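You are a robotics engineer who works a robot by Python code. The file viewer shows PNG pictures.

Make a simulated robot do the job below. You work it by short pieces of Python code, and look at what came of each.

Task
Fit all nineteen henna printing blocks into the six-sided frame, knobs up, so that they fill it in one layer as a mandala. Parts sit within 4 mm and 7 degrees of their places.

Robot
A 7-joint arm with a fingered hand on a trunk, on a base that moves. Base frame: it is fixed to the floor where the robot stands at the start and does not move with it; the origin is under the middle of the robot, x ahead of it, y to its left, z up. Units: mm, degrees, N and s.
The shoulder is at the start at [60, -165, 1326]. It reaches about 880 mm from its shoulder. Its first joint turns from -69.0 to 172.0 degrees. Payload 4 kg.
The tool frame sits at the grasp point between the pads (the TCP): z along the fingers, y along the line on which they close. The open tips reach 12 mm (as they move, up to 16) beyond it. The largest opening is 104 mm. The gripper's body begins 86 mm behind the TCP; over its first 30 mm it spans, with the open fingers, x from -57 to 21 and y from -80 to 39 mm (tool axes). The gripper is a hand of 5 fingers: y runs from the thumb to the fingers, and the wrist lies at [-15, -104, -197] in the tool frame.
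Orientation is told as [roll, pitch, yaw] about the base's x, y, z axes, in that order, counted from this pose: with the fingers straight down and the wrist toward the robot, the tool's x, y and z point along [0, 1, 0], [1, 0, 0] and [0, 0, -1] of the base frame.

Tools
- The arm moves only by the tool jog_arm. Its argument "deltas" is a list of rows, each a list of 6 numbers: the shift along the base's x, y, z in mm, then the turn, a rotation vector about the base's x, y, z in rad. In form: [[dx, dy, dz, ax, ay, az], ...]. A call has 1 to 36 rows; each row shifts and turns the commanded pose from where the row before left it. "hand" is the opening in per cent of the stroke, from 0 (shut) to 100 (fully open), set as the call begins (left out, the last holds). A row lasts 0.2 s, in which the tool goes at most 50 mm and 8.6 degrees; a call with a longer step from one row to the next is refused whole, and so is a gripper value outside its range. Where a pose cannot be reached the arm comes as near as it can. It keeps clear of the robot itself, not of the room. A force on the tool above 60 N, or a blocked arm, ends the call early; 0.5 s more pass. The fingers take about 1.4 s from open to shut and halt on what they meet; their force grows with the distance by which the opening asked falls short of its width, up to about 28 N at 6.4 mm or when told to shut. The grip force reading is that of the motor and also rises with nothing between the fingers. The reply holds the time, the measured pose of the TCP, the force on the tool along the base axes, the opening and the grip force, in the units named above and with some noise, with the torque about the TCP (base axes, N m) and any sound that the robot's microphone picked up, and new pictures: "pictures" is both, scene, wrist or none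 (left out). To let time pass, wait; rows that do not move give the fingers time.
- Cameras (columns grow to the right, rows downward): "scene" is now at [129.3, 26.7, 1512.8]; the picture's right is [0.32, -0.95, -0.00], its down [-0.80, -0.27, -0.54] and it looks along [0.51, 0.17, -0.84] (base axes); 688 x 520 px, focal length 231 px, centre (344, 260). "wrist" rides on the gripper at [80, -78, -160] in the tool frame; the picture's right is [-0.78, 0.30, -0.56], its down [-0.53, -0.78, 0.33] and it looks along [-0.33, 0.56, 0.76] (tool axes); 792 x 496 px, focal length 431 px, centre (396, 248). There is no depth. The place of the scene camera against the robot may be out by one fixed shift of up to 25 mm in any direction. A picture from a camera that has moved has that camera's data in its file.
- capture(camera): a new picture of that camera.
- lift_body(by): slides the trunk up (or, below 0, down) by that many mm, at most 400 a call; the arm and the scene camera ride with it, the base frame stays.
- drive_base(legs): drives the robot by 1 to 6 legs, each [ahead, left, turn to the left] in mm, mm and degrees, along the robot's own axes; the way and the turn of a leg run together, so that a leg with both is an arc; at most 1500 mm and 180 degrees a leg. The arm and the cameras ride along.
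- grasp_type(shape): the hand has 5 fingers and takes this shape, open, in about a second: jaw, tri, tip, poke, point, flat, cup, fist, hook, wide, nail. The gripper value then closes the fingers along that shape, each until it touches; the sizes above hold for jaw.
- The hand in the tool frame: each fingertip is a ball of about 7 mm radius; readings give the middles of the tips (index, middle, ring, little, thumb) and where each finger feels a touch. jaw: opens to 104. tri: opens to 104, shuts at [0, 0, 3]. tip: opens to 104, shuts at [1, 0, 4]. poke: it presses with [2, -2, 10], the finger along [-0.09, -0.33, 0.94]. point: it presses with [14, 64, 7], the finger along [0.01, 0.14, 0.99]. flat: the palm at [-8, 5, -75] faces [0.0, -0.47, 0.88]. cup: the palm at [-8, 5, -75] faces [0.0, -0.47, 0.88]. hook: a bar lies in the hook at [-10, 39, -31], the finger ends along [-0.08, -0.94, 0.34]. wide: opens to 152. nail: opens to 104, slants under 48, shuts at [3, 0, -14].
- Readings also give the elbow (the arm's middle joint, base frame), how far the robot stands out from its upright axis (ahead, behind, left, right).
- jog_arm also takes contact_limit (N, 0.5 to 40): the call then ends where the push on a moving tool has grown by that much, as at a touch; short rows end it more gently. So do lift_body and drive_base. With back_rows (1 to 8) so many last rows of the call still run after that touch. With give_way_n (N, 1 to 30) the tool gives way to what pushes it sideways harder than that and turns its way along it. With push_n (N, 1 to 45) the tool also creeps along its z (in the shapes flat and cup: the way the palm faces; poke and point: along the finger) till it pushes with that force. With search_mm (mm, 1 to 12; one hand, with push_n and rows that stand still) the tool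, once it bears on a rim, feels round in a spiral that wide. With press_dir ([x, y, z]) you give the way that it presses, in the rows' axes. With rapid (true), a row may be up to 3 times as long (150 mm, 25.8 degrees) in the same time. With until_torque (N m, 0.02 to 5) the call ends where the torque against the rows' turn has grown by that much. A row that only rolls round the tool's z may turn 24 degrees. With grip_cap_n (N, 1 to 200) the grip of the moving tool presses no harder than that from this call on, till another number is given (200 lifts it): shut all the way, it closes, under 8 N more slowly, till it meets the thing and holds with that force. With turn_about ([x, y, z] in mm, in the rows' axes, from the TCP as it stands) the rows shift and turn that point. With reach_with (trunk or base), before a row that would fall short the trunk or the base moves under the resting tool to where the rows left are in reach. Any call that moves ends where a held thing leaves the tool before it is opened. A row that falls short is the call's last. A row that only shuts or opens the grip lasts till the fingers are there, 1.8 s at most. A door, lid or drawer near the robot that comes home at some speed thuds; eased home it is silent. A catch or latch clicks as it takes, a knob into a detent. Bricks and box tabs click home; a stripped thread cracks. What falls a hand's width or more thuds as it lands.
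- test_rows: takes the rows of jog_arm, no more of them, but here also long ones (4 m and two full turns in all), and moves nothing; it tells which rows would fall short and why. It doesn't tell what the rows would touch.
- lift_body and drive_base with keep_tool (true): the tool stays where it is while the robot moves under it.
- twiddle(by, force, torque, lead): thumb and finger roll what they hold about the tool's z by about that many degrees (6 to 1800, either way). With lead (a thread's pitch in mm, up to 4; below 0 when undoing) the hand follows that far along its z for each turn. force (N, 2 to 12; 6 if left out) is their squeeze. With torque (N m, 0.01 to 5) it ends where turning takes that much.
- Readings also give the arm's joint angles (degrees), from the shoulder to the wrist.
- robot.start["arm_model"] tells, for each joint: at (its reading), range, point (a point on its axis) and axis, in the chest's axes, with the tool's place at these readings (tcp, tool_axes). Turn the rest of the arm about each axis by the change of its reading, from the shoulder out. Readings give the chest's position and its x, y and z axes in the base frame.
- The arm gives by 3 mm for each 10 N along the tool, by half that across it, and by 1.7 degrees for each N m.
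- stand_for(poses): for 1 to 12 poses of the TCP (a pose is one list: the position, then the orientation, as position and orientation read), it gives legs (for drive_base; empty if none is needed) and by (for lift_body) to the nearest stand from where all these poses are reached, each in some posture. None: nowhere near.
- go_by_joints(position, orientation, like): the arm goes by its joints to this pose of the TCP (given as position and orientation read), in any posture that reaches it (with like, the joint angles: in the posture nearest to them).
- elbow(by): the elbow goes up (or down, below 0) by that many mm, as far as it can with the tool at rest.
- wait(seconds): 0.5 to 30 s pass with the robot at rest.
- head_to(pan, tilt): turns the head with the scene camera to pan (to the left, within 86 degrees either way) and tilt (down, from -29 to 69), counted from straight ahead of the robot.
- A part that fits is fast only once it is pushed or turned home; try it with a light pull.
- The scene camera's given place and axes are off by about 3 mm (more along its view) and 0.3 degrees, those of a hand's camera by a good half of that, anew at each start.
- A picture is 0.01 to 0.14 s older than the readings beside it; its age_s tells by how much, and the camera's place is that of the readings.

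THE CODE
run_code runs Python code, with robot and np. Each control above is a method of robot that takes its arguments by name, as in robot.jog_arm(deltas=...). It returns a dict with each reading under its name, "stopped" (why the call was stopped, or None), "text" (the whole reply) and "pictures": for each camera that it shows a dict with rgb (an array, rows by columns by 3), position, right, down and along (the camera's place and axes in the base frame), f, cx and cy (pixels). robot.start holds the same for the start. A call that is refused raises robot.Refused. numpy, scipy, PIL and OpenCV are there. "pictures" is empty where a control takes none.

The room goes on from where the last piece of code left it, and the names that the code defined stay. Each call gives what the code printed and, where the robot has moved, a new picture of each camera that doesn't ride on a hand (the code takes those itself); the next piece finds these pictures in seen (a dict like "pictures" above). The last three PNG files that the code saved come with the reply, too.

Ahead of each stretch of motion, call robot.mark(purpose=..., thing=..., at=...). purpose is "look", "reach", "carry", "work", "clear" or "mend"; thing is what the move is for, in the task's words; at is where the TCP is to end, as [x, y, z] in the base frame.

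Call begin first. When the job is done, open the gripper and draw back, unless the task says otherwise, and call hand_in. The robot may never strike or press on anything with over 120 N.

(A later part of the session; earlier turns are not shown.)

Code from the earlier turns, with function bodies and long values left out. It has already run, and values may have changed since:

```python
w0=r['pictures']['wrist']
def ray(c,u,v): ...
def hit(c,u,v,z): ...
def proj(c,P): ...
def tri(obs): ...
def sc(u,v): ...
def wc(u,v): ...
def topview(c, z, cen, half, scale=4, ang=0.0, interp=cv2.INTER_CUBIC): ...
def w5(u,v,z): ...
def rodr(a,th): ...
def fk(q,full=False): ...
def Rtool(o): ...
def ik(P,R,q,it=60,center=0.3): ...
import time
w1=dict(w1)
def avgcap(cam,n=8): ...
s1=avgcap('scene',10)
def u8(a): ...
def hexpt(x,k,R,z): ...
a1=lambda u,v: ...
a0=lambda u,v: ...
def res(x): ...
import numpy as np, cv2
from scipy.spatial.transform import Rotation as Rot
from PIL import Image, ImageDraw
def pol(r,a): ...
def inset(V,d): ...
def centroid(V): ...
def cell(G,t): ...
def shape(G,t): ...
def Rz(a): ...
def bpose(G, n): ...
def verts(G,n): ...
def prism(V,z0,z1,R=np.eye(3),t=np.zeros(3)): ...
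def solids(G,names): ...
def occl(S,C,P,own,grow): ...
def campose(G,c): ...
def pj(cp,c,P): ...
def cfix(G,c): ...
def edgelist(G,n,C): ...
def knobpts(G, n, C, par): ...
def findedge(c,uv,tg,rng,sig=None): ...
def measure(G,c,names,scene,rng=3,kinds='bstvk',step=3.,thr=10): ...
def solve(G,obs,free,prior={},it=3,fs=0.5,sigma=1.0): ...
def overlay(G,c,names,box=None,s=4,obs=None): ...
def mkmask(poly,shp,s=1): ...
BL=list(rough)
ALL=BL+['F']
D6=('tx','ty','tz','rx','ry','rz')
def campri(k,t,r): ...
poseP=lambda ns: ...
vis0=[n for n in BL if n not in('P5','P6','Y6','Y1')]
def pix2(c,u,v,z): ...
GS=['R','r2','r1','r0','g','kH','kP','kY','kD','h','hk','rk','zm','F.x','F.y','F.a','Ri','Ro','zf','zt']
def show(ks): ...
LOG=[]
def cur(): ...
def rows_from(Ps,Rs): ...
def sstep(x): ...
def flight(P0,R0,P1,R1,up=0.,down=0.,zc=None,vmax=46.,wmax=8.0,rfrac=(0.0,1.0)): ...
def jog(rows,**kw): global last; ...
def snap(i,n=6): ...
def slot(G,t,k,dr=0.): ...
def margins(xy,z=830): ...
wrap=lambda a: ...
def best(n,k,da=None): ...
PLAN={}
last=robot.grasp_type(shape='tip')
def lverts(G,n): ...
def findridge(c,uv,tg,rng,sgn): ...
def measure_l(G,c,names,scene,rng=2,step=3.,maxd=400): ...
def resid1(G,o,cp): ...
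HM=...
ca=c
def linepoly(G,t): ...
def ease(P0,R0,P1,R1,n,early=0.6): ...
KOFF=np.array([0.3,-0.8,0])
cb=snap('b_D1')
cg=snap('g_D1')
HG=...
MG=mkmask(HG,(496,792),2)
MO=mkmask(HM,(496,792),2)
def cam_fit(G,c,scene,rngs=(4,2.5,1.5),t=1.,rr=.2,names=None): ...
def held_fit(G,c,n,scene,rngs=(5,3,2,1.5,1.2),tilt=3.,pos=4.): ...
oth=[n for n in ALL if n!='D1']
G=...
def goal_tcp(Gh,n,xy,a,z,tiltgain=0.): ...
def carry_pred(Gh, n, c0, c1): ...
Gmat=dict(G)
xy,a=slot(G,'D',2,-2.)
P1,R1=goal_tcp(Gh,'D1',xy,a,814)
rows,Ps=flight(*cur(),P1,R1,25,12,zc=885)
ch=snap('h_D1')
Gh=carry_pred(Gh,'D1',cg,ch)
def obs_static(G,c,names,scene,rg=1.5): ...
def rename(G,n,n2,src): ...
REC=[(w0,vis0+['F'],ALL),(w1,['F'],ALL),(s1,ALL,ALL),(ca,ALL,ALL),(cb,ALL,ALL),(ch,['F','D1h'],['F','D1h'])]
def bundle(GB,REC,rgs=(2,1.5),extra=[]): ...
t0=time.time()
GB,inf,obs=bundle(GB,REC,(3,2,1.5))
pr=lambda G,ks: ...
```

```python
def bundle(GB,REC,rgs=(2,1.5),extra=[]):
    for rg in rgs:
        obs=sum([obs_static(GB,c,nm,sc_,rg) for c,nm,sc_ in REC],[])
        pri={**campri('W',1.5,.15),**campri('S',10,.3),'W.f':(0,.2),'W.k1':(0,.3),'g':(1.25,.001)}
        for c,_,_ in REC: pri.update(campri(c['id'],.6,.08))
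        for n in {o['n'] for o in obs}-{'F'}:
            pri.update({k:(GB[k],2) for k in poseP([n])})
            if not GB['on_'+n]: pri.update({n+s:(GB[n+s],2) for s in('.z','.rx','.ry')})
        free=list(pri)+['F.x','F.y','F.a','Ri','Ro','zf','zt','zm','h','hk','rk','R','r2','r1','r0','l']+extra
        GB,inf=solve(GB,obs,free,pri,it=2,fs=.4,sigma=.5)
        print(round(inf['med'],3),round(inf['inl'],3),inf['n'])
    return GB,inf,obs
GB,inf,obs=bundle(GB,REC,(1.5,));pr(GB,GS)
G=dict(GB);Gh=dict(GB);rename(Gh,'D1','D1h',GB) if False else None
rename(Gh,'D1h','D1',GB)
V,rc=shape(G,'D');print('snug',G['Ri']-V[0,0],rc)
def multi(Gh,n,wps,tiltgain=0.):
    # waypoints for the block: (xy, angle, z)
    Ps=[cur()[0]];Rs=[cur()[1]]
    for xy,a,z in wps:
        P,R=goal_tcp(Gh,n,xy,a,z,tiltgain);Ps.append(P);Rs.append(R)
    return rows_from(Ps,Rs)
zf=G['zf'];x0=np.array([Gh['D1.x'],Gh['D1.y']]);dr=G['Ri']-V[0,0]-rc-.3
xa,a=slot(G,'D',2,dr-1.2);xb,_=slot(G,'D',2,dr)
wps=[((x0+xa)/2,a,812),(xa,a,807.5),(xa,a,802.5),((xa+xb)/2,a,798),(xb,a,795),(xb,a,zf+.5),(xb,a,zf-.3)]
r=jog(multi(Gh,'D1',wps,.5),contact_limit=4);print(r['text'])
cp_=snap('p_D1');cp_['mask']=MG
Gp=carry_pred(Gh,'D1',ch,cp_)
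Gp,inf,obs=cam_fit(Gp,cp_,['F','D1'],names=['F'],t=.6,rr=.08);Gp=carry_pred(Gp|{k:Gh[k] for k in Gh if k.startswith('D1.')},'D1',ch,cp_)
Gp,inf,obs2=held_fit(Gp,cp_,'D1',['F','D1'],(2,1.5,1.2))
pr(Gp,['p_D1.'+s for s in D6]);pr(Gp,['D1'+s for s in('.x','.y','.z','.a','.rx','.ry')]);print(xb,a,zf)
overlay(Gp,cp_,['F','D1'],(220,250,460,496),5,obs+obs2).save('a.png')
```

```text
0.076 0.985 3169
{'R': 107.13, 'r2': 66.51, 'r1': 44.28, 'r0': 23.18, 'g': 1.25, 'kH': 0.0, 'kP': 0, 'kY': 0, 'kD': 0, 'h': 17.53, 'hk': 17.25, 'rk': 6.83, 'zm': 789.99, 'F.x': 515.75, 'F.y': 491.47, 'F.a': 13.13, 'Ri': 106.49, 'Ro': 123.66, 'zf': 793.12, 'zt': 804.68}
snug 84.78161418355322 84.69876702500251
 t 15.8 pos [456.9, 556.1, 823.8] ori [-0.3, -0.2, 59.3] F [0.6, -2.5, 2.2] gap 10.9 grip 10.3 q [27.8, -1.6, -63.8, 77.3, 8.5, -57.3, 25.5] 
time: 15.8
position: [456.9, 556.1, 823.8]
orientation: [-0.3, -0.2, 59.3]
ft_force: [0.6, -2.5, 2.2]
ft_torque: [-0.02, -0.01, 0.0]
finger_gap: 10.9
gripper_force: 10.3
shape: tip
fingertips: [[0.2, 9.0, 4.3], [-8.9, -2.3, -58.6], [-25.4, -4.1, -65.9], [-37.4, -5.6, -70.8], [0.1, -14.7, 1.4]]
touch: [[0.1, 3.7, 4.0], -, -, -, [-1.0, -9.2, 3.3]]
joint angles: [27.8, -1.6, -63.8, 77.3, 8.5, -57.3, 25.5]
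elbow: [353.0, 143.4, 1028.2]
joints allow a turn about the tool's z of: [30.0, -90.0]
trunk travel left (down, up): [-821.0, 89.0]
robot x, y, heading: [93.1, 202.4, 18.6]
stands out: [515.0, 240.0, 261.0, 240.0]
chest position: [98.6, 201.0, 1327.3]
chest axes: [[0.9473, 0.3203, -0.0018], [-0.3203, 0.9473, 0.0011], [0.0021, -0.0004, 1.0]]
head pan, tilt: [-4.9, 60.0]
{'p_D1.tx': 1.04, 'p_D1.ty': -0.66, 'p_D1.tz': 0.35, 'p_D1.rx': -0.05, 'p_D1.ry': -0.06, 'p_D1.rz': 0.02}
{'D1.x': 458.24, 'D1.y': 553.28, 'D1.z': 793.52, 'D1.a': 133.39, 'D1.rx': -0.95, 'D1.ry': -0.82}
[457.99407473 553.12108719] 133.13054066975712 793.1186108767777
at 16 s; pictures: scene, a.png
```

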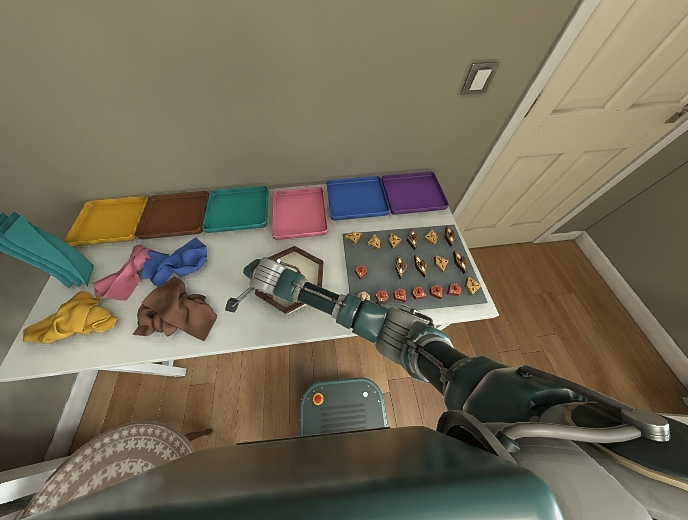

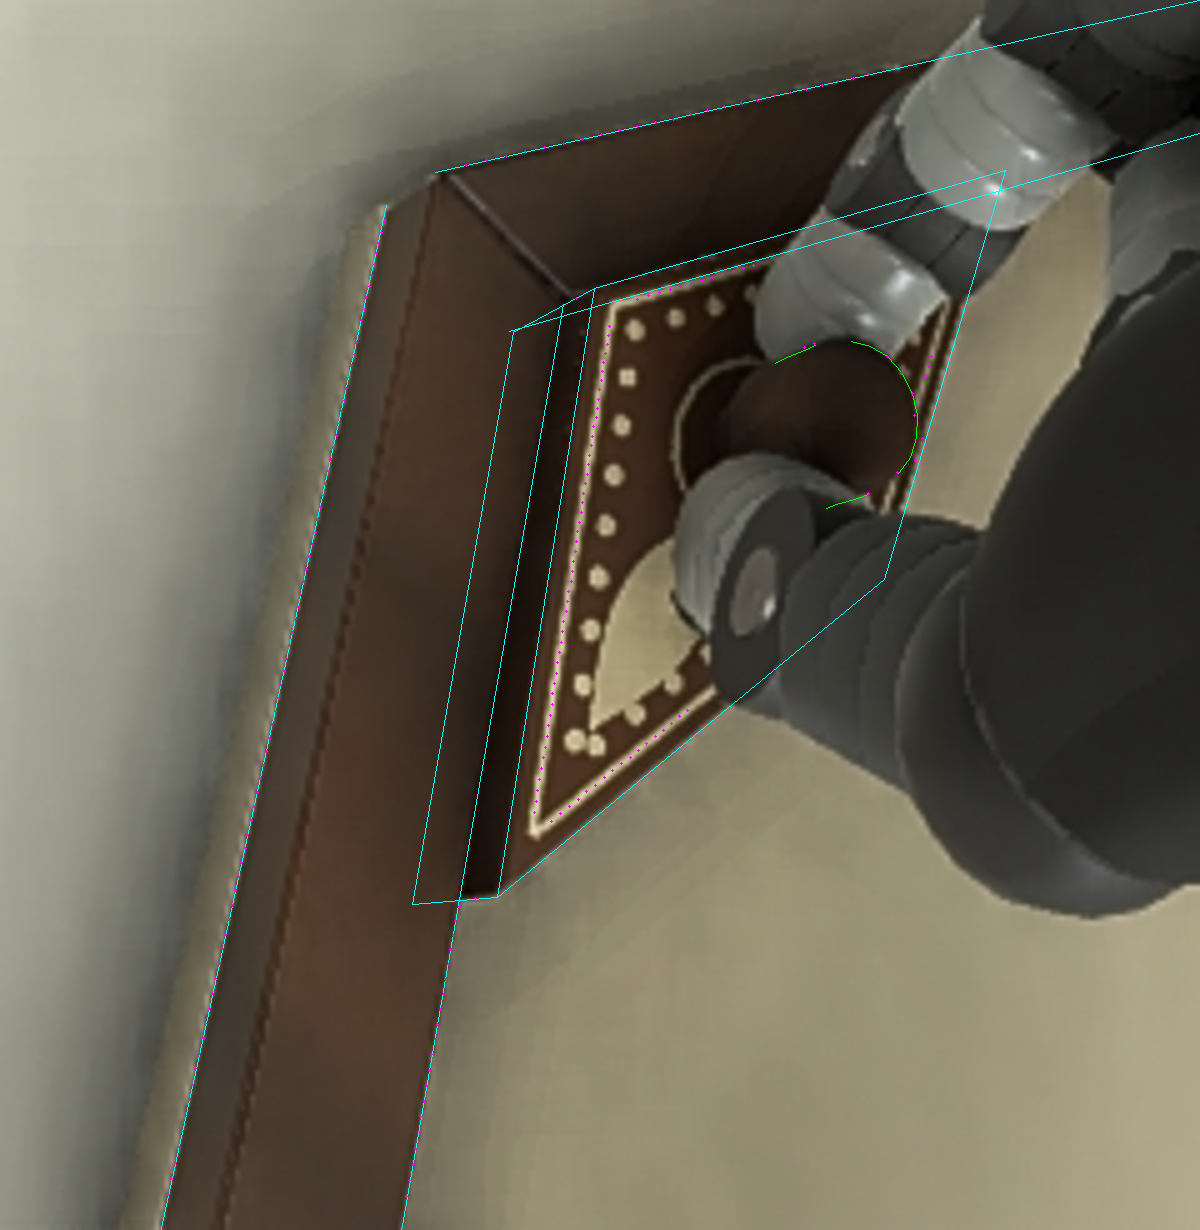

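```python
np.set_printoptions(suppress=True,precision=2,linewidth=160)
w0['tcp']=(np.array([245.1,195.2,981.1]),Rtool([0,0,0]));w1['tcp']=(np.array([264.3,465,980.7]),Rtool([0,.2,18.7]))
Gx=Gp|{k:Gmat[k] for k in Gmat if k.startswith('g_D1')}
ref=None
for x in (w0,w1,ca,cb,cg,ch,cp_):
    P,R=x['tcp'];Rc=np.array([x['right'],x['down'],x['along']]).T;rel=R.T@Rc
    if ref is None: ref=rel
    R2,C2,_,_=campose(Gx,x)
    print(x['id'],R.T@(x['position']-P),np.degrees(Rot.from_matrix(rel@ref.T).as_rotvec()),'| vis',R.T@(C2-P),np.degrees(Rot.from_matrix(R.T@R2@ref.T).as_rotvec()),x['age_s'])
for r in LOG:
    p_,R_=fk(r['joint angles']);CA_=np.array(r['chest axes']).T
    print(np.array(r['chest position'])+CA_@p_-r['position'],np.degrees(Rot.from_matrix(CA_@R_@Rtool(r['orientation']).T).as_rotvec()))
s2=avgcap('scene',10);s2['kind']='S';s2['id']='s2'
oth=[n for n in BL if n not in('D1','H0','P2')]
G2,inf,obs=Gp,None,None
for rg in (2,1.5,1.5):
    obs=measure(G2,s2,oth,ALL,rg,'bs',1.);pri=campri('s2',1.,.1);G2,inf=solve(G2,obs,list(pri),pri,fs=.4)
pr(G2,list(pri))
s2['mask']=mkmask([(235,245),(290,255),(360,290),(400,310),(400,340),(330,325),(290,298),(230,310)],(520,688))
for rg in (2,1.5,1.5):
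    obs=measure(G2,s2,['F'],['F'],rg,'bs',1.);G2,inf=solve(G2,obs,['F.x','F.y','F.a'],{},fs=.4)
pr(G2,['F.x','F.y','F.a']);pr(Gp,['F.x','F.y','F.a'])
overlay(G2,s2,ALL,(235,215,495,325),6,obs).save('a.png')
```

```text
w0 [  78.9  -78.2 -159.3] [ 0. -0.  0.] | vis [  79.46  -77.86 -159.59] [-0.11 -0.04  0.04] 0.047
w1 [  78.72  -77.48 -160.73] [-0.09 -0.05  0.03] | vis [  79.5   -77.37 -160.32] [-0.18 -0.11  0.  ] 0.037
a_D1 [  78.94  -77.69 -160.4 ] [-0.04  0.09  0.06] | vis [  79.94  -77.75 -160.4 ] [-0.13  0.04  0.09] 0.029
b_D1 [  80.18  -76.98 -160.75] [0.07 0.05 0.02] | vis [  80.14  -76.85 -160.95] [-0.01 -0.04  0.07] 0.04
g_D1 [  80.14  -77.11 -160.75] [0.02 0.06 0.04] | vis [  79.85  -76.81 -160.96] [-0.05 -0.02  0.07] 0.037
h_D1 [  78.91  -78.53 -159.86] [ 0.01 -0.08  0.04] | vis [  79.78  -78.34 -160.51] [-0.1  -0.17  0.04] 0.031
p_D1 [  79.7   -77.5  -159.29] [-0.27  0.05  0.03] | vis [  79.09  -77.4  -159.77] [-0.35 -0.09  0.03] 0.028
[ 0.2   0.23 -0.58] [ 0.17 -0.04 -0.06]
[ 0.99 -0.12 -0.42] [-0.06 -0.   -0.06]
[-0.07 -0.02 -1.11] [-0.03  0.05 -0.  ]
[-0.53 -1.07  0.29] [ 0.03 -0.02  0.03]
[ 1.69 -0.68  0.88] [ 0.05 -0.12 -0.06]
{'s2.tx': -0.02, 's2.ty': -0.02, 's2.tz': -0.04, 's2.rx': -0.0, 's2.ry': 0.01, 's2.rz': 0.01}
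{'F.x': 515.41, 'F.y': 491.61, 'F.a': 13.03}
{'F.x': 515.75, 'F.y': 491.47, 'F.a': 13.13}
at 16 s; pictures: a.png
```

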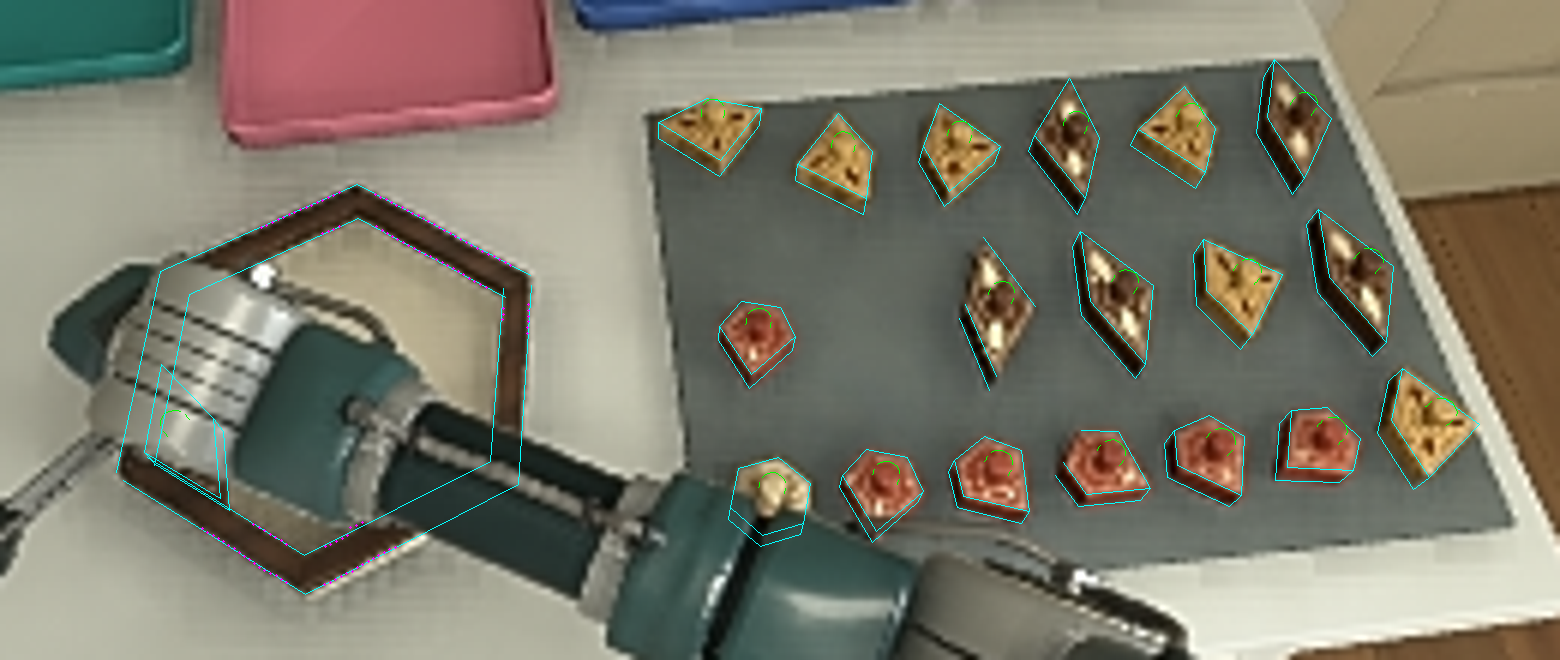

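```python
robot.mark(purpose='clear',thing='dark kite printing block',at=[457,556,860])
r=jog([[0]*6],hand=22);print(r['fingertips'])
cr=snap('r_D1');cr['mask']=MO|MG
def settle(G,n):
    G=dict(G);G['on_'+n]='zf';return G
def scene_fit(G,c,scene,free_blocks,rngs=(4,2.5,1.5,1.2),t=.7,rr=.1,ps=2.,names=None):
    pri={**campri(c['id'],t,rr),**{k:(G[k],ps) for k in poseP(free_blocks)}}
    for rg in rngs:
        nm=names or scene
        obs=measure(G,c,nm,scene,rg,'bv')+measure_l(G,c,nm,scene,rg)
        G,inf=solve(G,obs,list(pri),pri,it=2,fs=max(.35,rg/3),sigma=.5)
    return G,inf,obs
def rel(G,n,k):
    t=n[0];xy,a=slot(G,t,k);d=Rz(a)[:2,:2].T@(np.array([G[n+'.x'],G[n+'.y']])-xy)
    return np.r_[d,wrap(G[n+'.a']-a)]
Gr,inf,obs=scene_fit(settle(Gp,'D1'),cr,['F','D1'],['D1'])
pr(Gr,['r_D1.'+s for s in D6]+poseP(['D1']));print(rel(Gr,'D1',2),inf['med'])
overlay(Gr,cr,['F','D1'],(220,250,460,496),5,obs).save('a.png')
```

```text
t 17.8 pos [457.6, 556.7, 823.5] ori [-0.3, -0.2, 59.3] F [-1.1, 0.6, 0.2] gap 24.6 grip 0.2 q [27.8, -1.7, -63.8, 77.1, 8.4, -57.1, 25.6] 
[[-0.2, 18.8, 3.9], [-8.8, -4.1, -48.2], [-24.9, -7.3, -56.5], [-37.1, -7.3, -61.9], [0.4, -20.5, 3.1]]
{'r_D1.tx': 0.31, 'r_D1.ty': 0.65, 'r_D1.tz': 0.09, 'r_D1.rx': -0.0, 'r_D1.ry': -0.03, 'r_D1.rz': 0.09, 'D1.x': 458.3, 'D1.y': 553.37, 'D1.a': 133.13}
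[-0.25 -0.39  0.  ] 0.06647889015213784
at 18 s; pictures: scene, a.png
```

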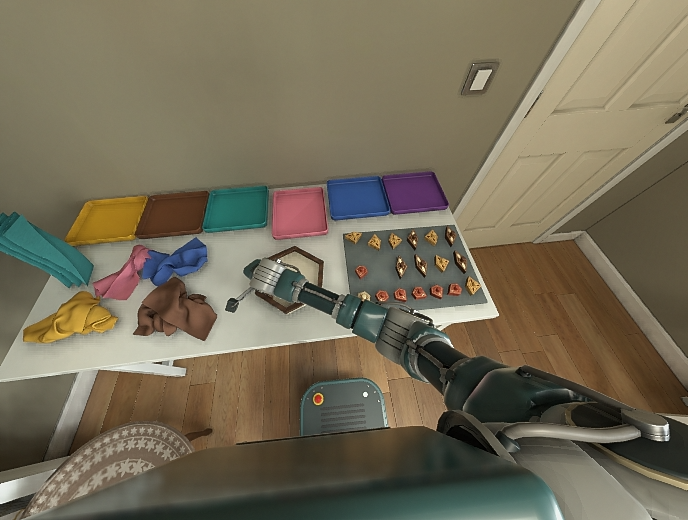

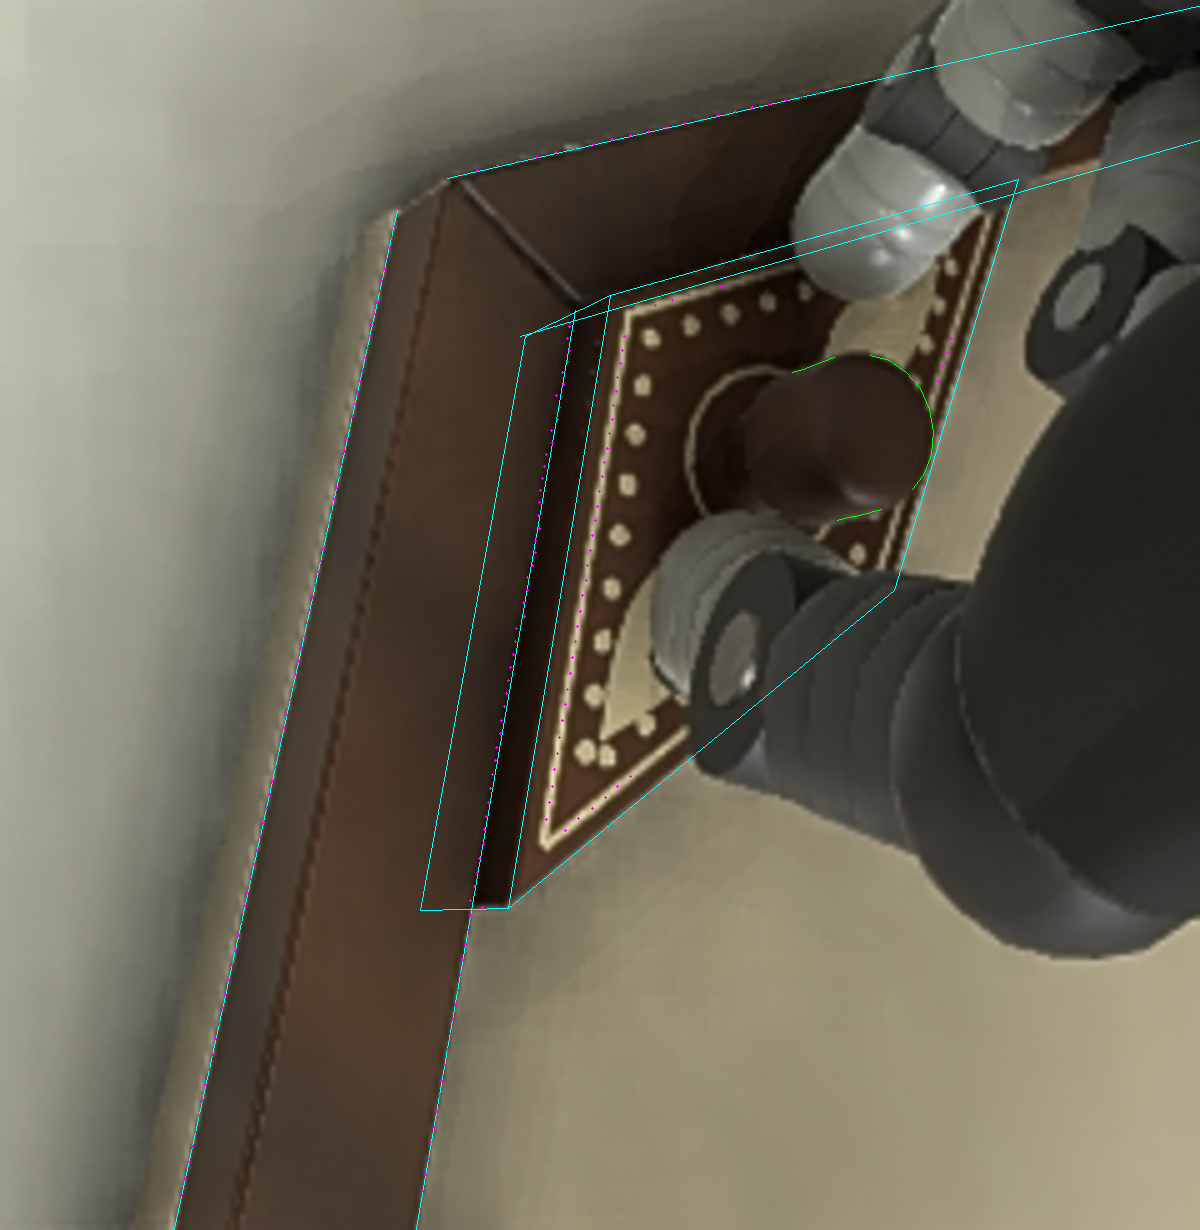

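```python
G=dict(Gr);PLACED={'D1':2}
CMD=[cur()[0].copy(),cur()[1].copy()];TR=[]
def jog(rows,tag='',**kw):
    global last
    r=robot.jog_arm(deltas=rows,**kw);last=r;LOG.append(r)
    for d in rows: CMD[0]=CMD[0]+d[:3];CMD[1]=Rot.from_rotvec(d[3:]).as_matrix()@CMD[1]
    P,R=cur();e=P-CMD[0];er=np.degrees(Rot.from_matrix(R@CMD[1].T).as_rotvec())
    TR.append(dict(tag=tag,cmd=(CMD[0].copy(),CMD[1].copy()),r=r,rows=rows))
    print(f" {tag} t{r['time']} pos {P} ori {r['orientation']} err {e} {er} F {r.get('mean force',r['ft_force'])} gap {r['finger_gap']} grip {r['gripper_force']}",'STOP:' +str(r['stopped']) if r['stopped'] else '')
    for ln in r['text'].split('\n'):
        if any(w in ln.lower() for w in('sound','short','heard','thud','click')): print('  !!',ln)
    if r['stopped']: CMD[0],CMD[1]=P.copy(),R.copy()
    return r
def flight(P0,R0,P1,R1,up=0.,down=0.,zc=None,vmax=46.,wmax=8.0,dec=9.,acc=14.):
    P0=np.array(P0,float);P1=np.array(P1,float);s=np.linspace(0,1,400)
    A=P0+[0,0,up];B=P1+[0,0,down];zc=max(A[2],B[2]) if zc is None else zc
    c1=np.r_[A[:2],A[2]+(zc-A[2])*1.4];c2=np.r_[B[:2],B[2]+(zc-B[2])*1.4]
    bz=((1-s)**3)[:,None]*A+(3*s*(1-s)**2)[:,None]*c1+(3*s*s*(1-s))[:,None]*c2+(s**3)[:,None]*B
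    l=np.linspace(0,1,60)[:,None];path=np.vstack([P0+(A-P0)*l,bz,B+(P1-B)*l])
    fr=np.r_[np.zeros(60),sstep(s),np.ones(60)]
    rv=Rot.from_matrix(R1@R0.T).as_rotvec();ang=np.degrees(np.linalg.norm(rv))
    ds=np.linalg.norm(np.diff(path,axis=0),axis=1);L=np.r_[0,np.cumsum(ds)];mid=(L[1:]+L[:-1])/2
    v=np.minimum(vmax,np.minimum(np.sqrt(2*acc*mid+16),np.sqrt(2*dec*(L[-1]-mid)+1)))
    T=np.r_[0,np.cumsum(np.maximum(ds/v,np.abs(np.diff(fr))*ang/wmax)+1e-9)]
    n=int(np.ceil(T[-1]));tt=np.linspace(0,T[-1],n+1)
    Ps=np.c_[[np.interp(tt,T,path[:,i]) for i in range(3)]].T;f=np.interp(tt,T,fr)
    return rows_from(Ps,[Rot.from_rotvec(rv*x).as_matrix()@R0 for x in f]),Ps
NAME=dict(D='dark kite printing block',Y='yellow kite printing block',P='red petal printing block',H='hexagonal centre printing block')
ZG=822.
def reach(n,yaw=None):
    yaw=PLAN[n][1] if yaw is None else yaw
    R1=Rtool([0,0,yaw]);P1=np.array([G[n+'.x'],G[n+'.y'],ZG])-R1@KOFF
    robot.mark(purpose='reach',thing=NAME[n[0]],at=[float(x) for x in P1])
    rows,Ps=flight(*cur(),P1,R1,25,25,zc=872,dec=7)
    tr=robot.test_rows(deltas=rows)['text']
    if 'every row is in reach' not in tr: print(tr);raise RuntimeError('reach')
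    jog(rows,'reach '+n)
    return look_pick(n)
def onmat(): return [m for m in BL if G['on_'+m]=='zm']
def look_pick(n):
    global G
    c=snap('b_'+n);c['mask']=MO|MG
    G,inf,obs=scene_fit(G,c,ALL,onmat(),ps=1.)
    Rc,Cc,_,_=campose(G,c)
    off=knob_in_tool(G,c,n)
    print(' knob in tool',off,'fit',round(inf['med'],3),inf['n'],'cam',np.array([G[c['id']+'.'+s] for s in D6]))
    return c,off,obs
# camera pose in the tool frame (mean of the visual fits)
rels=[];ps=[]
for x in (ca,cb,cg,ch,cp_,cr):
    P,R=x['tcp'];R2,C2,_,_=campose(Gx|{k:G[k] for k in G if k.startswith('r_D1')},x);rels.append(R.T@R2);ps.append(R.T@(C2-P))
RCT=Rot.from_matrix(rels).mean().as_matrix();PCT=np.mean(ps,0);print(PCT)
def vis_tcp(G,c):
    R2,C2,_,_=campose(G,c);R=R2@RCT.T;return C2-R@PCT,R
def knob_in_tool(G,c,n):
    P,R=vis_tcp(G,c);Rb,t=bpose(G,n);return R.T@(t+Rb[:,2]*(G['h']+10)-P)
c,off,obs=reach('D5')
overlay(G,c,ALL,None,2,obs).save('a.png')
```

```text
[  79.88  -77.44 -160.29]
 reach D5 t22.5 pos [770.8 107.3 822.7] ori [-0.1, 0.0, 69.9] err [ 0.1  -0.71  0.7 ] [-0.03 -0.09 -0.1 ] F [0.1, 0.6, 0.5] gap 24.6 grip 0.0 
 knob in tool [ 1.04 -0.6   4.22] fit 0.075 711 cam [ 0.65 -0.11 -1.42  0.11 -0.01 -0.04]
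at 23 s; pictures: scene, a.png
```

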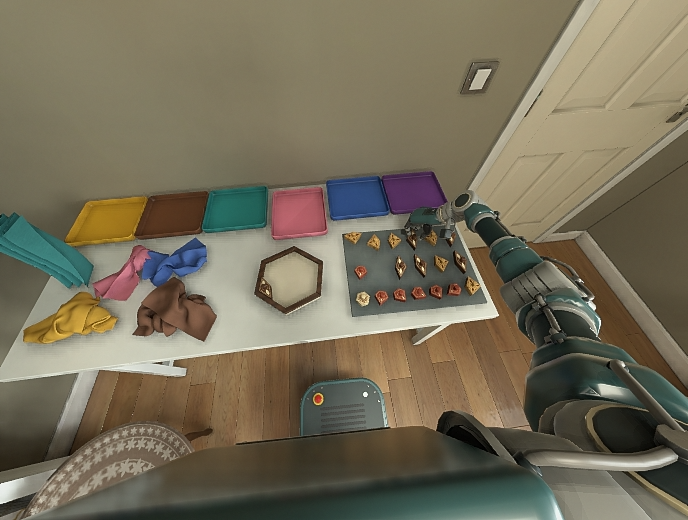

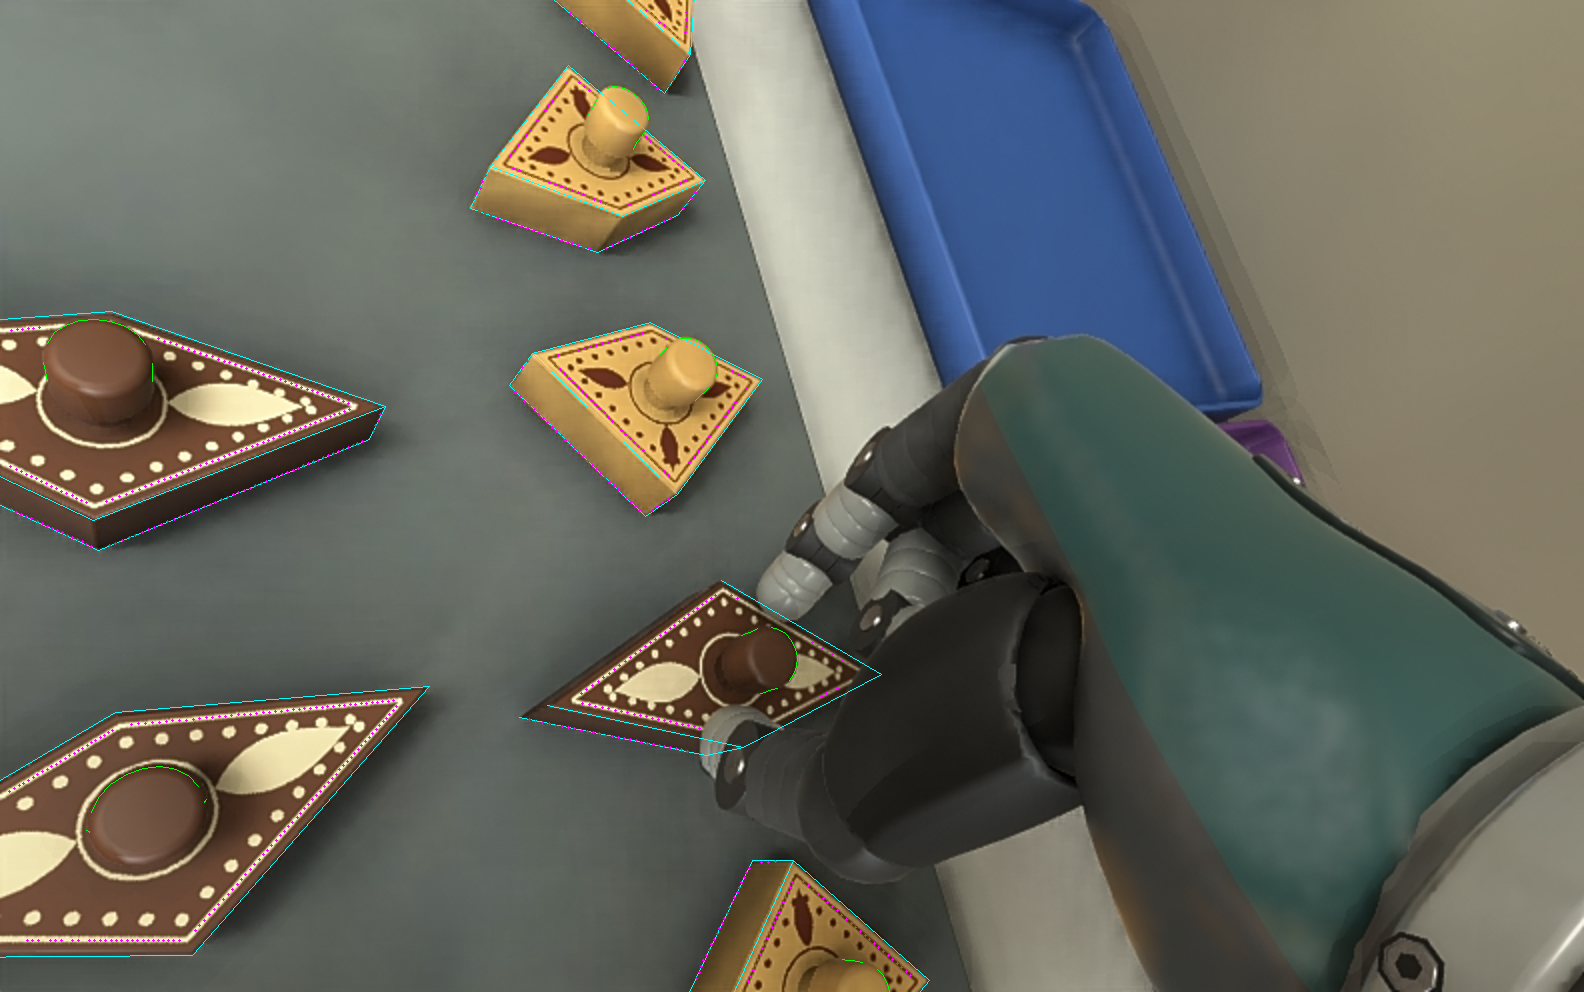

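```python
K6=('.x','.y','.z','.a','.rx','.ry')
HELD={}
def grasp(n,off,cap=6):
    global G,Gh
    P,R=cur();d=off-KOFF;d[2]=0
    row=list(map(float,R@d))+[0,0,0] if np.linalg.norm(d)>1.3 else [0]*6
    jog([row],'close',hand=0,grip_cap_n=cap)
    print('  tips',last['fingertips'][0],last['fingertips'][4],last.get('touch'))
    c=snap('g_'+n);c['mask']=MG
    G,inf,_=cam_fit(G,c,ALL,(3,2,1.5),.7,.1,names=[m for m in ALL if m!=n])
    Gh=dict(G);Gh['on_'+n]=None;Gh[n+'.z']=G['zm'];Gh[n+'.rx']=Gh[n+'.ry']=0.
    y=R[:,1];Gh[n+'.x']-=1.2*y[0];Gh[n+'.y']-=1.2*y[1]
    Gh,inf,obs=held_fit(Gh,c,n,ALL,(4,3,2,1.5,1.2),tilt=1.5)
    sh=R.T@np.array([Gh[n+'.x']-G[n+'.x'],Gh[n+'.y']-G[n+'.y'],Gh[n+'.z']-G['zm']])
    print('  shift in tool',sh,'turn',round(Gh[n+'.a']-G[n+'.a'],2),'tilt',round(Gh[n+'.rx'],2),round(Gh[n+'.ry'],2),'fit',round(inf['med'],3),round(inf['inl'],2),inf['n'])
    HELD['c']=c;return c,obs
def inframe(): return ['F']+list(PLACED)
def look_held(n,tag,k=None,freeb=True):
    global G,Gh
    c=snap(tag+'_'+n);c['mask']=MG;c0=HELD['c'];keep={n+s:Gh[n+s] for s in K6};sc_=inframe()+[n]
    base=G|keep|{'on_'+n:None}
    Gp=carry_pred(base,n,c0,c)
    Gp,inf1,obs1=scene_fit(Gp,c,sc_,list(PLACED) if freeb else [],(3,2,1.5,1.2),ps=.3,names=inframe())
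    Gp=carry_pred(Gp|keep,n,c0,c)
    p0=np.array([Gp[n+s] for s in K6])
    Gh,inf,obs=held_fit(Gp,c,n,sc_,(3,2,1.5,1.2),tilt=1.5,pos=1.5)
    G=Gh|{kk:G[kk] for kk in (n+'.x',n+'.y',n+'.a','on_'+n)}
    k=PLAN[n][0] if k is None else k
    Pv,Rv=vis_tcp(Gh,c);TR[-1]['vis']=(Pv,Rv)
    print('  in slot',rel(Gh,n,k),'z',round(Gh[n+'.z']-G['zf'],2),'tilt',round(Gh[n+'.rx'],2),round(Gh[n+'.ry'],2),'slip',np.array([Gh[n+s] for s in K6])-p0,'fit',round(inf1['med'],2),inf1['n'],round(inf['med'],2),round(inf['inl'],2),inf['n'],'vis-cmd',Pv-CMD[0],np.degrees(Rot.from_matrix(Rv@CMD[1].T).as_rotvec()))
    HELD['c']=c;return c,obs1+obs
def carry(n,dr,zh=20.5,dt=0.):
    k=PLAN[n][0];xy,a=slot(G,n[0],k,dr);xy=xy+pol(dt,a+90)
    P1,R1=goal_tcp(Gh,n,xy,a,G['zf']+zh)
    robot.mark(purpose='carry',thing=NAME[n[0]],at=[float(P1[0]),float(P1[1]),float(P1[2]-zh)])
    rows,Ps=flight(*cur(),P1,R1,25,25,zc=888,dec=5)
    tr=robot.test_rows(deltas=rows)['text']
    if 'every row is in reach' not in tr: print(tr);raise RuntimeError('reach')
    jog(rows,'carry '+n)
    return look_held(n,'h')
c1,o1=grasp('D5',off)
c2,o2=carry('D5',-1.5)
def two(a,b):
    im=Image.new('RGB',(a.width+b.width,max(a.height,b.height)));im.paste(a,(0,0));im.paste(b,(a.width,0));return im
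BOX=(230,230,470,470)
overlay(Gh,c2,inframe()+['D5'],None,2,o2).save('a.png')
```

```text
close t24.0 pos [772.4 108.2 822.4] ori [-0.1, 0.1, 69.8] err [1.7  0.19 0.4 ] [-0.13 -0.06 -0.2 ] F [0.05, -0.2, -0.03] gap 9.9 grip 6.0 
  tips [1.3, 11.5, 4.0] [-0.8, -13.6, 2.5] [[0.5, 5.8, 4.0], None, None, None, [0.8, -7.7, 2.7]]
  shift in tool [ 0.52  0.46 -0.39] turn -0.4 tilt 0.53 -0.16 fit 0.075 0.77 135
 carry D5 t28.8 pos [541.7 570.2 846.7] ori [-0.1, -0.1, 42.3] err [0.52 0.68 1.46] [-0.01 -0.14  0.2 ] F [-0.9, 0.4, -0.2] gap 9.4 grip 5.9 
  in slot [-2.12  0.35 -0.41] z 21.58 tilt -1.39 1.39 slip [-0.47 -0.88 -0.46 -0.68 -1.79  1.71] fit 0.07 335 0.05 0.99 147 vis-cmd [0.24 1.64 1.08] [-0.14  0.07  0.1 ]
at 29 s; pictures: scene, a.png
```

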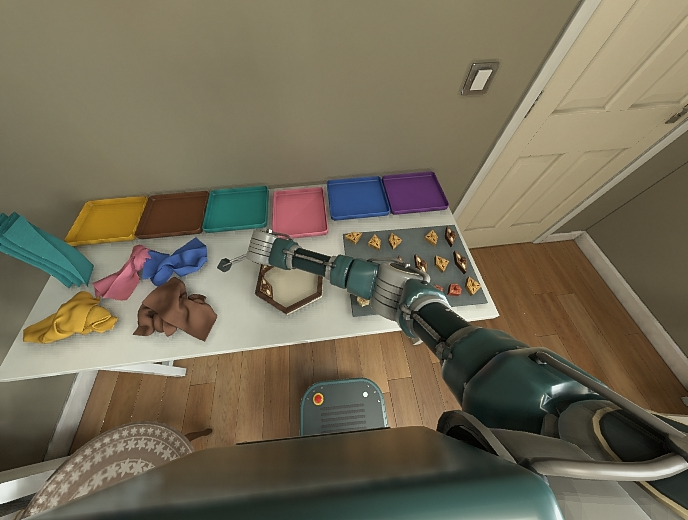

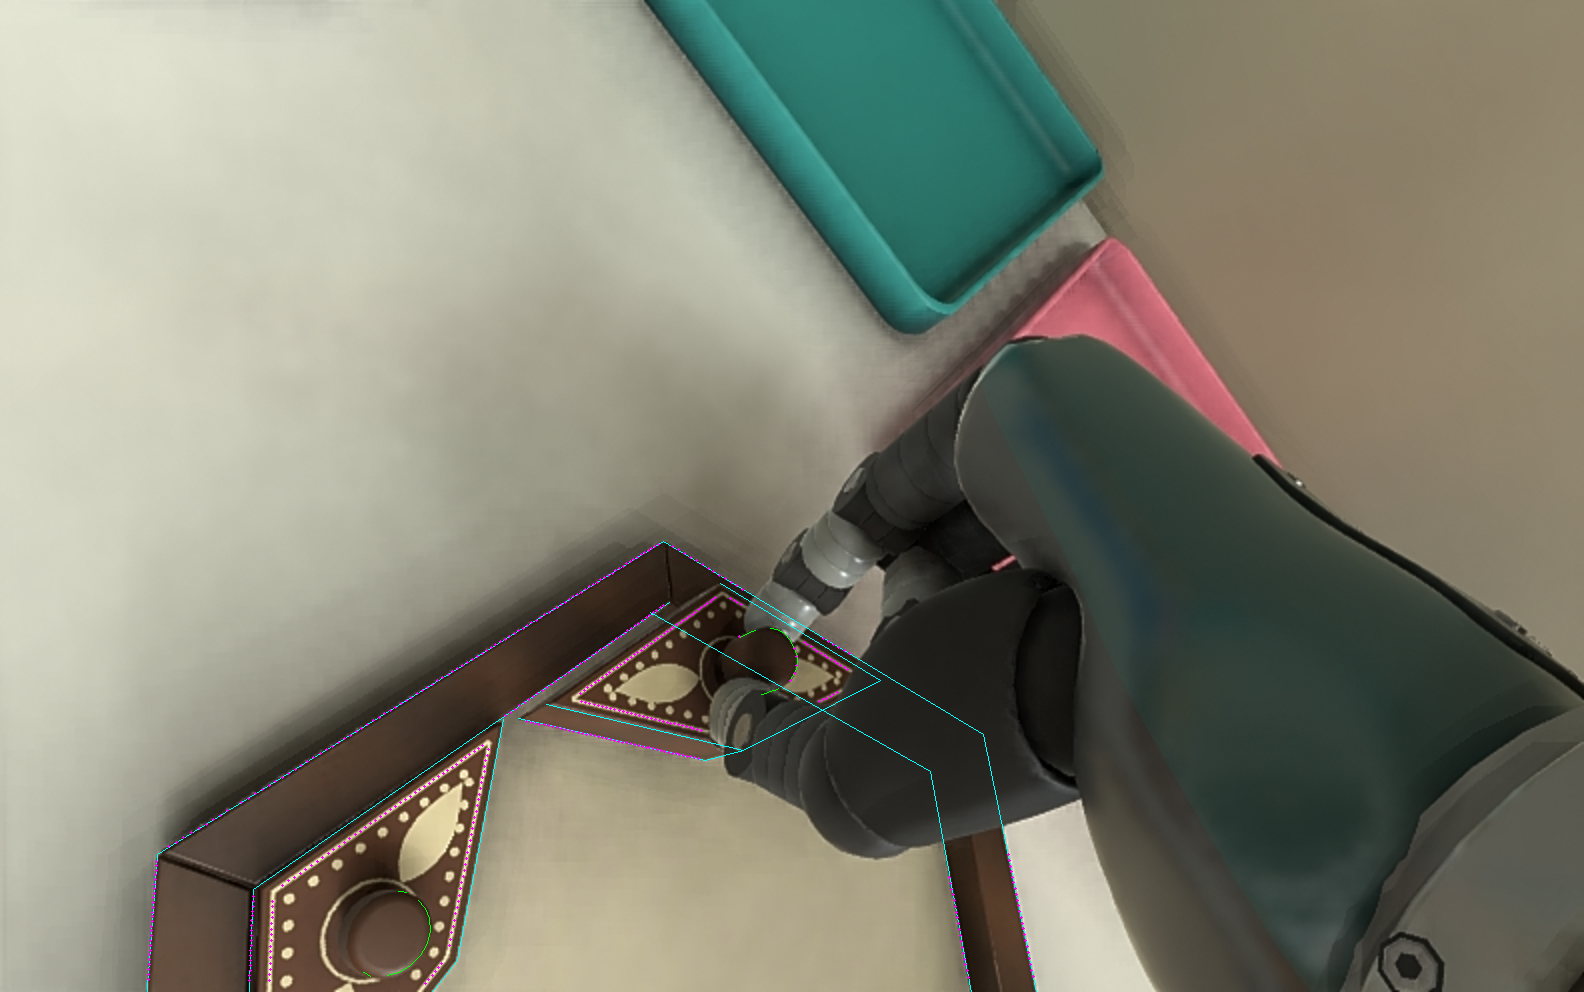

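```python
for i in range(2):
    last=robot.wait(seconds=0.5)
    print(last['time'],last['position'],last['orientation'],last['chest position'],last['joint angles'],last['fingertips'][0],last['fingertips'][4])
    c2,o2=look_held('D5','h%d'%i)
print(LOG[-1]['chest position'],LOG[-1]['joint angles'],LOG[-1]['fingertips'][0],LOG[-1]['fingertips'][4])
for r in LOG[-3:-1]: print(r['position'],r['chest position'],r['joint angles'])
```

```text
29.3 [541.7, 570.1, 846.3] [-0.1, -0.1, 42.3] [98.6, 202.7, 1326.6] [44.2, -2.9, -74.3, 65.9, 13.9, -58.3, 49.9] [1.3, 11.5, 4.0] [-0.5, -14.4, 3.2]
  in slot [-2.29  0.22 -0.43] z 20.89 tilt -1.57 1.35 slip [ 0.11 -0.05 -0.17 -0.01 -0.16 -0.04] fit 0.08 338 0.05 1.0 147 vis-cmd [0.21 1.5  0.56] [-0.15  0.07  0.08]
29.8 [541.7, 570.1, 846.3] [-0.1, -0.1, 42.3] [98.6, 202.7, 1326.6] [44.2, -2.9, -74.3, 65.9, 13.9, -58.3, 49.9] [1.3, 11.5, 4.0] [-0.5, -14.4, 3.2]
  in slot [-2.31  0.11 -0.42] z 20.84 tilt -1.61 1.31 slip [ 0.06 -0.02 -0.09 -0.01 -0.05 -0.05] fit 0.08 338 0.05 1.0 147 vis-cmd [0.25 1.47 0.6 ] [-0.15  0.07  0.1 ]
[98.6, 202.7, 1326.6] [44.2, -2.9, -74.3, 65.9, 13.9, -58.4, 49.9] [1.3, 11.5, 4.0] [-0.5, -14.4, 3.2]
[770.8, 107.3, 822.7] [100.3, 198.9, 1326.5] [40.8, 37.7, -42.1, 45.7, 90.9, -54.9, -70.6]
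[772.4, 108.2, 822.4] [100.3, 198.9, 1326.5] [40.9, 37.6, -42.1, 45.6, 90.9, -54.9, -70.6]
at 30 s; pictures: scene
```

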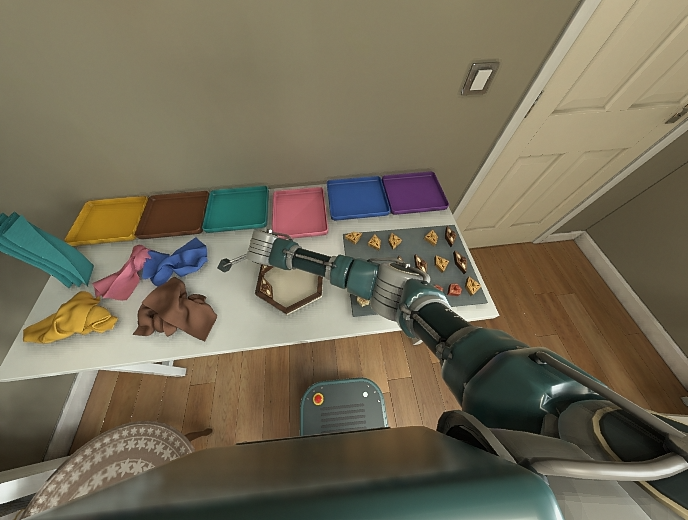

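```python
def sxy(n,dr,dt=0.):
    xy,a=slot(G,n[0],PLAN[n][0],dr);return xy+pol(dt,a+90),a
def lower(n,prof,tiltgain=1.,lim=4,tag='lower'):
    # prof: list of (radial, tangential, height over the floor); the first third blends from where the block is
    Ps=[cur()[0]];Rs=[cur()[1]]
    for i,(dr,dt,z) in enumerate(prof):
        xy,a=sxy(n,dr,dt);P,R=goal_tcp(Gh,n,xy,a,G['zf']+z,tiltgain);Ps.append(P);Rs.append(R)
    return jog(rows_from(Ps,Rs),tag+' '+n,contact_limit=lim)
def release(n,hand=22,shift=None):
    global G
    P=cur()[0];robot.mark(purpose='clear',thing=NAME[n[0]],at=[float(P[0]),float(P[1]),float(P[2]+25)])
    jog([[0]*6 if shift is None else list(map(float,shift))+[0,0,0]],'open',hand=hand)
    c=snap('r_'+n);c['mask']=MO|MG
    G=G|{n+s:Gh[n+s] for s in('.x','.y','.a')}|{'on_'+n:'zf'};PLACED[n]=PLAN[n][0]
    G,inf,obs=scene_fit(G,c,inframe(),list(PLACED),ps=1.)
    seen_={o['n'] for o in obs if len(o['q'])>15}
    print('  placed',{m:rel(G,m,PLACED[m]).round(2).tolist() for m in PLACED if m in seen_ or m==n},'fit',round(inf['med'],2),inf['n'])
    return c,obs
lower('D5',[(-1.8,0,18),(-1.5,0,13.5),(-1.5,0,8.5),(-1.0,0,4.5),(-.3,0,1.5),(0,0,.2),(0,0,-.5)])
c3,o3=look_held('D5','p')
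overlay(Gh,c3,inframe()+['D5'],(100,250,460,496),4,o3).save('a.png')
```

```text
lower D5 t31.6 pos [541.1 571.9 824.2] ori [-0.1, -2.0, 42.9] err [-0.12  1.11  0.27] [-0.34 -0.25  0.37] F [0.6, 0.5, 2.0] gap 9.4 grip 5.4 
  in slot [-1.24 -0.02  0.28] z -0.07 tilt 0.09 -0.27 slip [-0.    0.12  0.11 -0.11  0.08 -0.09] fit 0.12 386 0.04 0.99 144 vis-cmd [-0.18  0.18  0.94] [-0.15 -0.11  0.49]
at 32 s; pictures: scene, a.png
```

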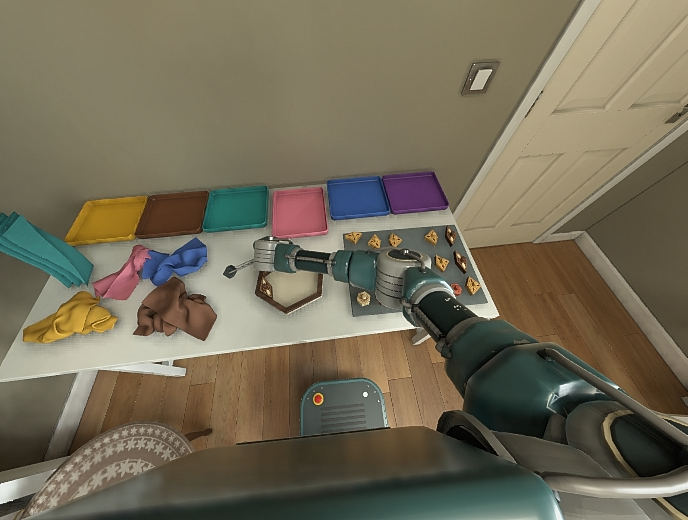

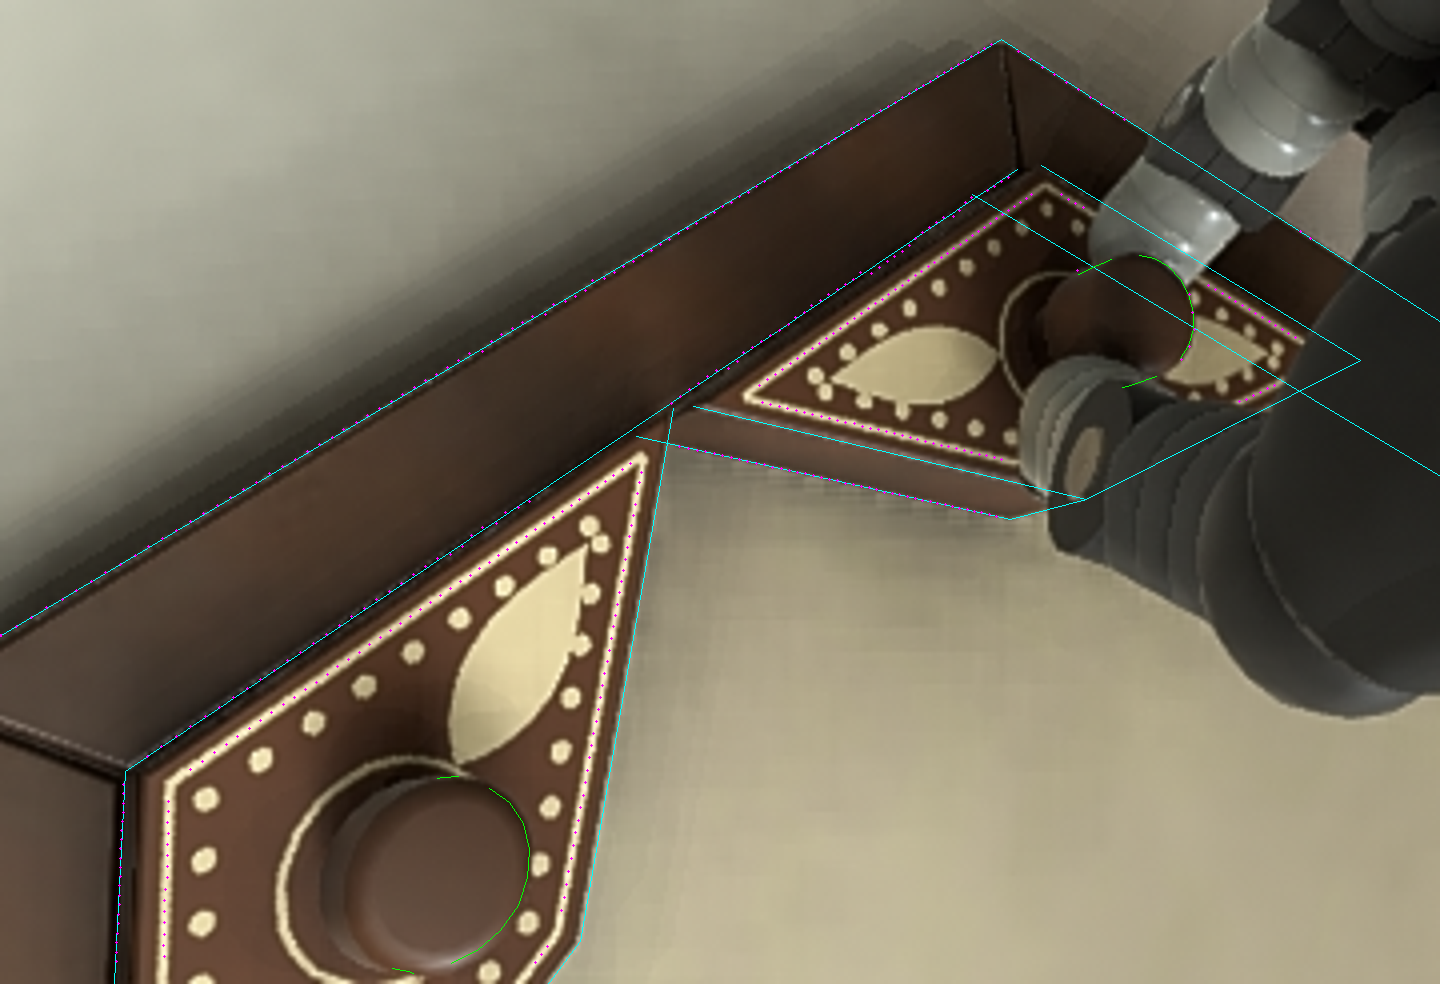

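```python
print(rel(G,'D1',2))
def nudge(n,dr,dt=0.,dz=0.,turn=True,lim=4):
    xy,a=sxy(n,dr,dt)
    P,R=goal_tcp(Gh,n,xy,a if turn else Gh[n+'.a'],Gh[n+'.z']+dz,0.)
    return jog(ease(*cur(),P,R,2,1.),'nudge '+n,contact_limit=lim)
nudge('D5',0.1,turn=False)
c3,o3=look_held('D5','q')
c4,o4=release('D5')
overlay(G,c4,inframe(),(100,250,460,496),4,o4).save('a.png')
```

```text
[-0.49 -0.03  0.09]
 nudge D5 t32.1 pos [541.  571.8 824.2] ori [0.1, -2.0, 42.8] err [-0.6  -0.28  0.27] [-0.2  -0.11  0.28] F [-0.2, 0.5, 1.0] gap 9.5 grip 5.3 
  in slot [-1.2   0.03  0.32] z -0.09 tilt 0.08 -0.26 slip [ 0.03  0.06  0.12 -0.    0.03 -0.06] fit 0.14 376 0.04 0.99 145 vis-cmd [-0.59 -1.09  0.8 ] [-0.19 -0.04  0.53]
 open t33.6 pos [541.1 572.2 823.8] ori [0.0, -2.0, 42.7] err [-0.5   0.12 -0.13] [-0.27 -0.18  0.18] F [0.06, 0.21, 0.44] gap 22.3 grip 0.0 
  placed {'D1': [-0.5, -0.08, 0.16], 'D5': [-1.51, 0.15, 0.33]} fit 0.11 456
at 34 s; pictures: scene, a.png
```

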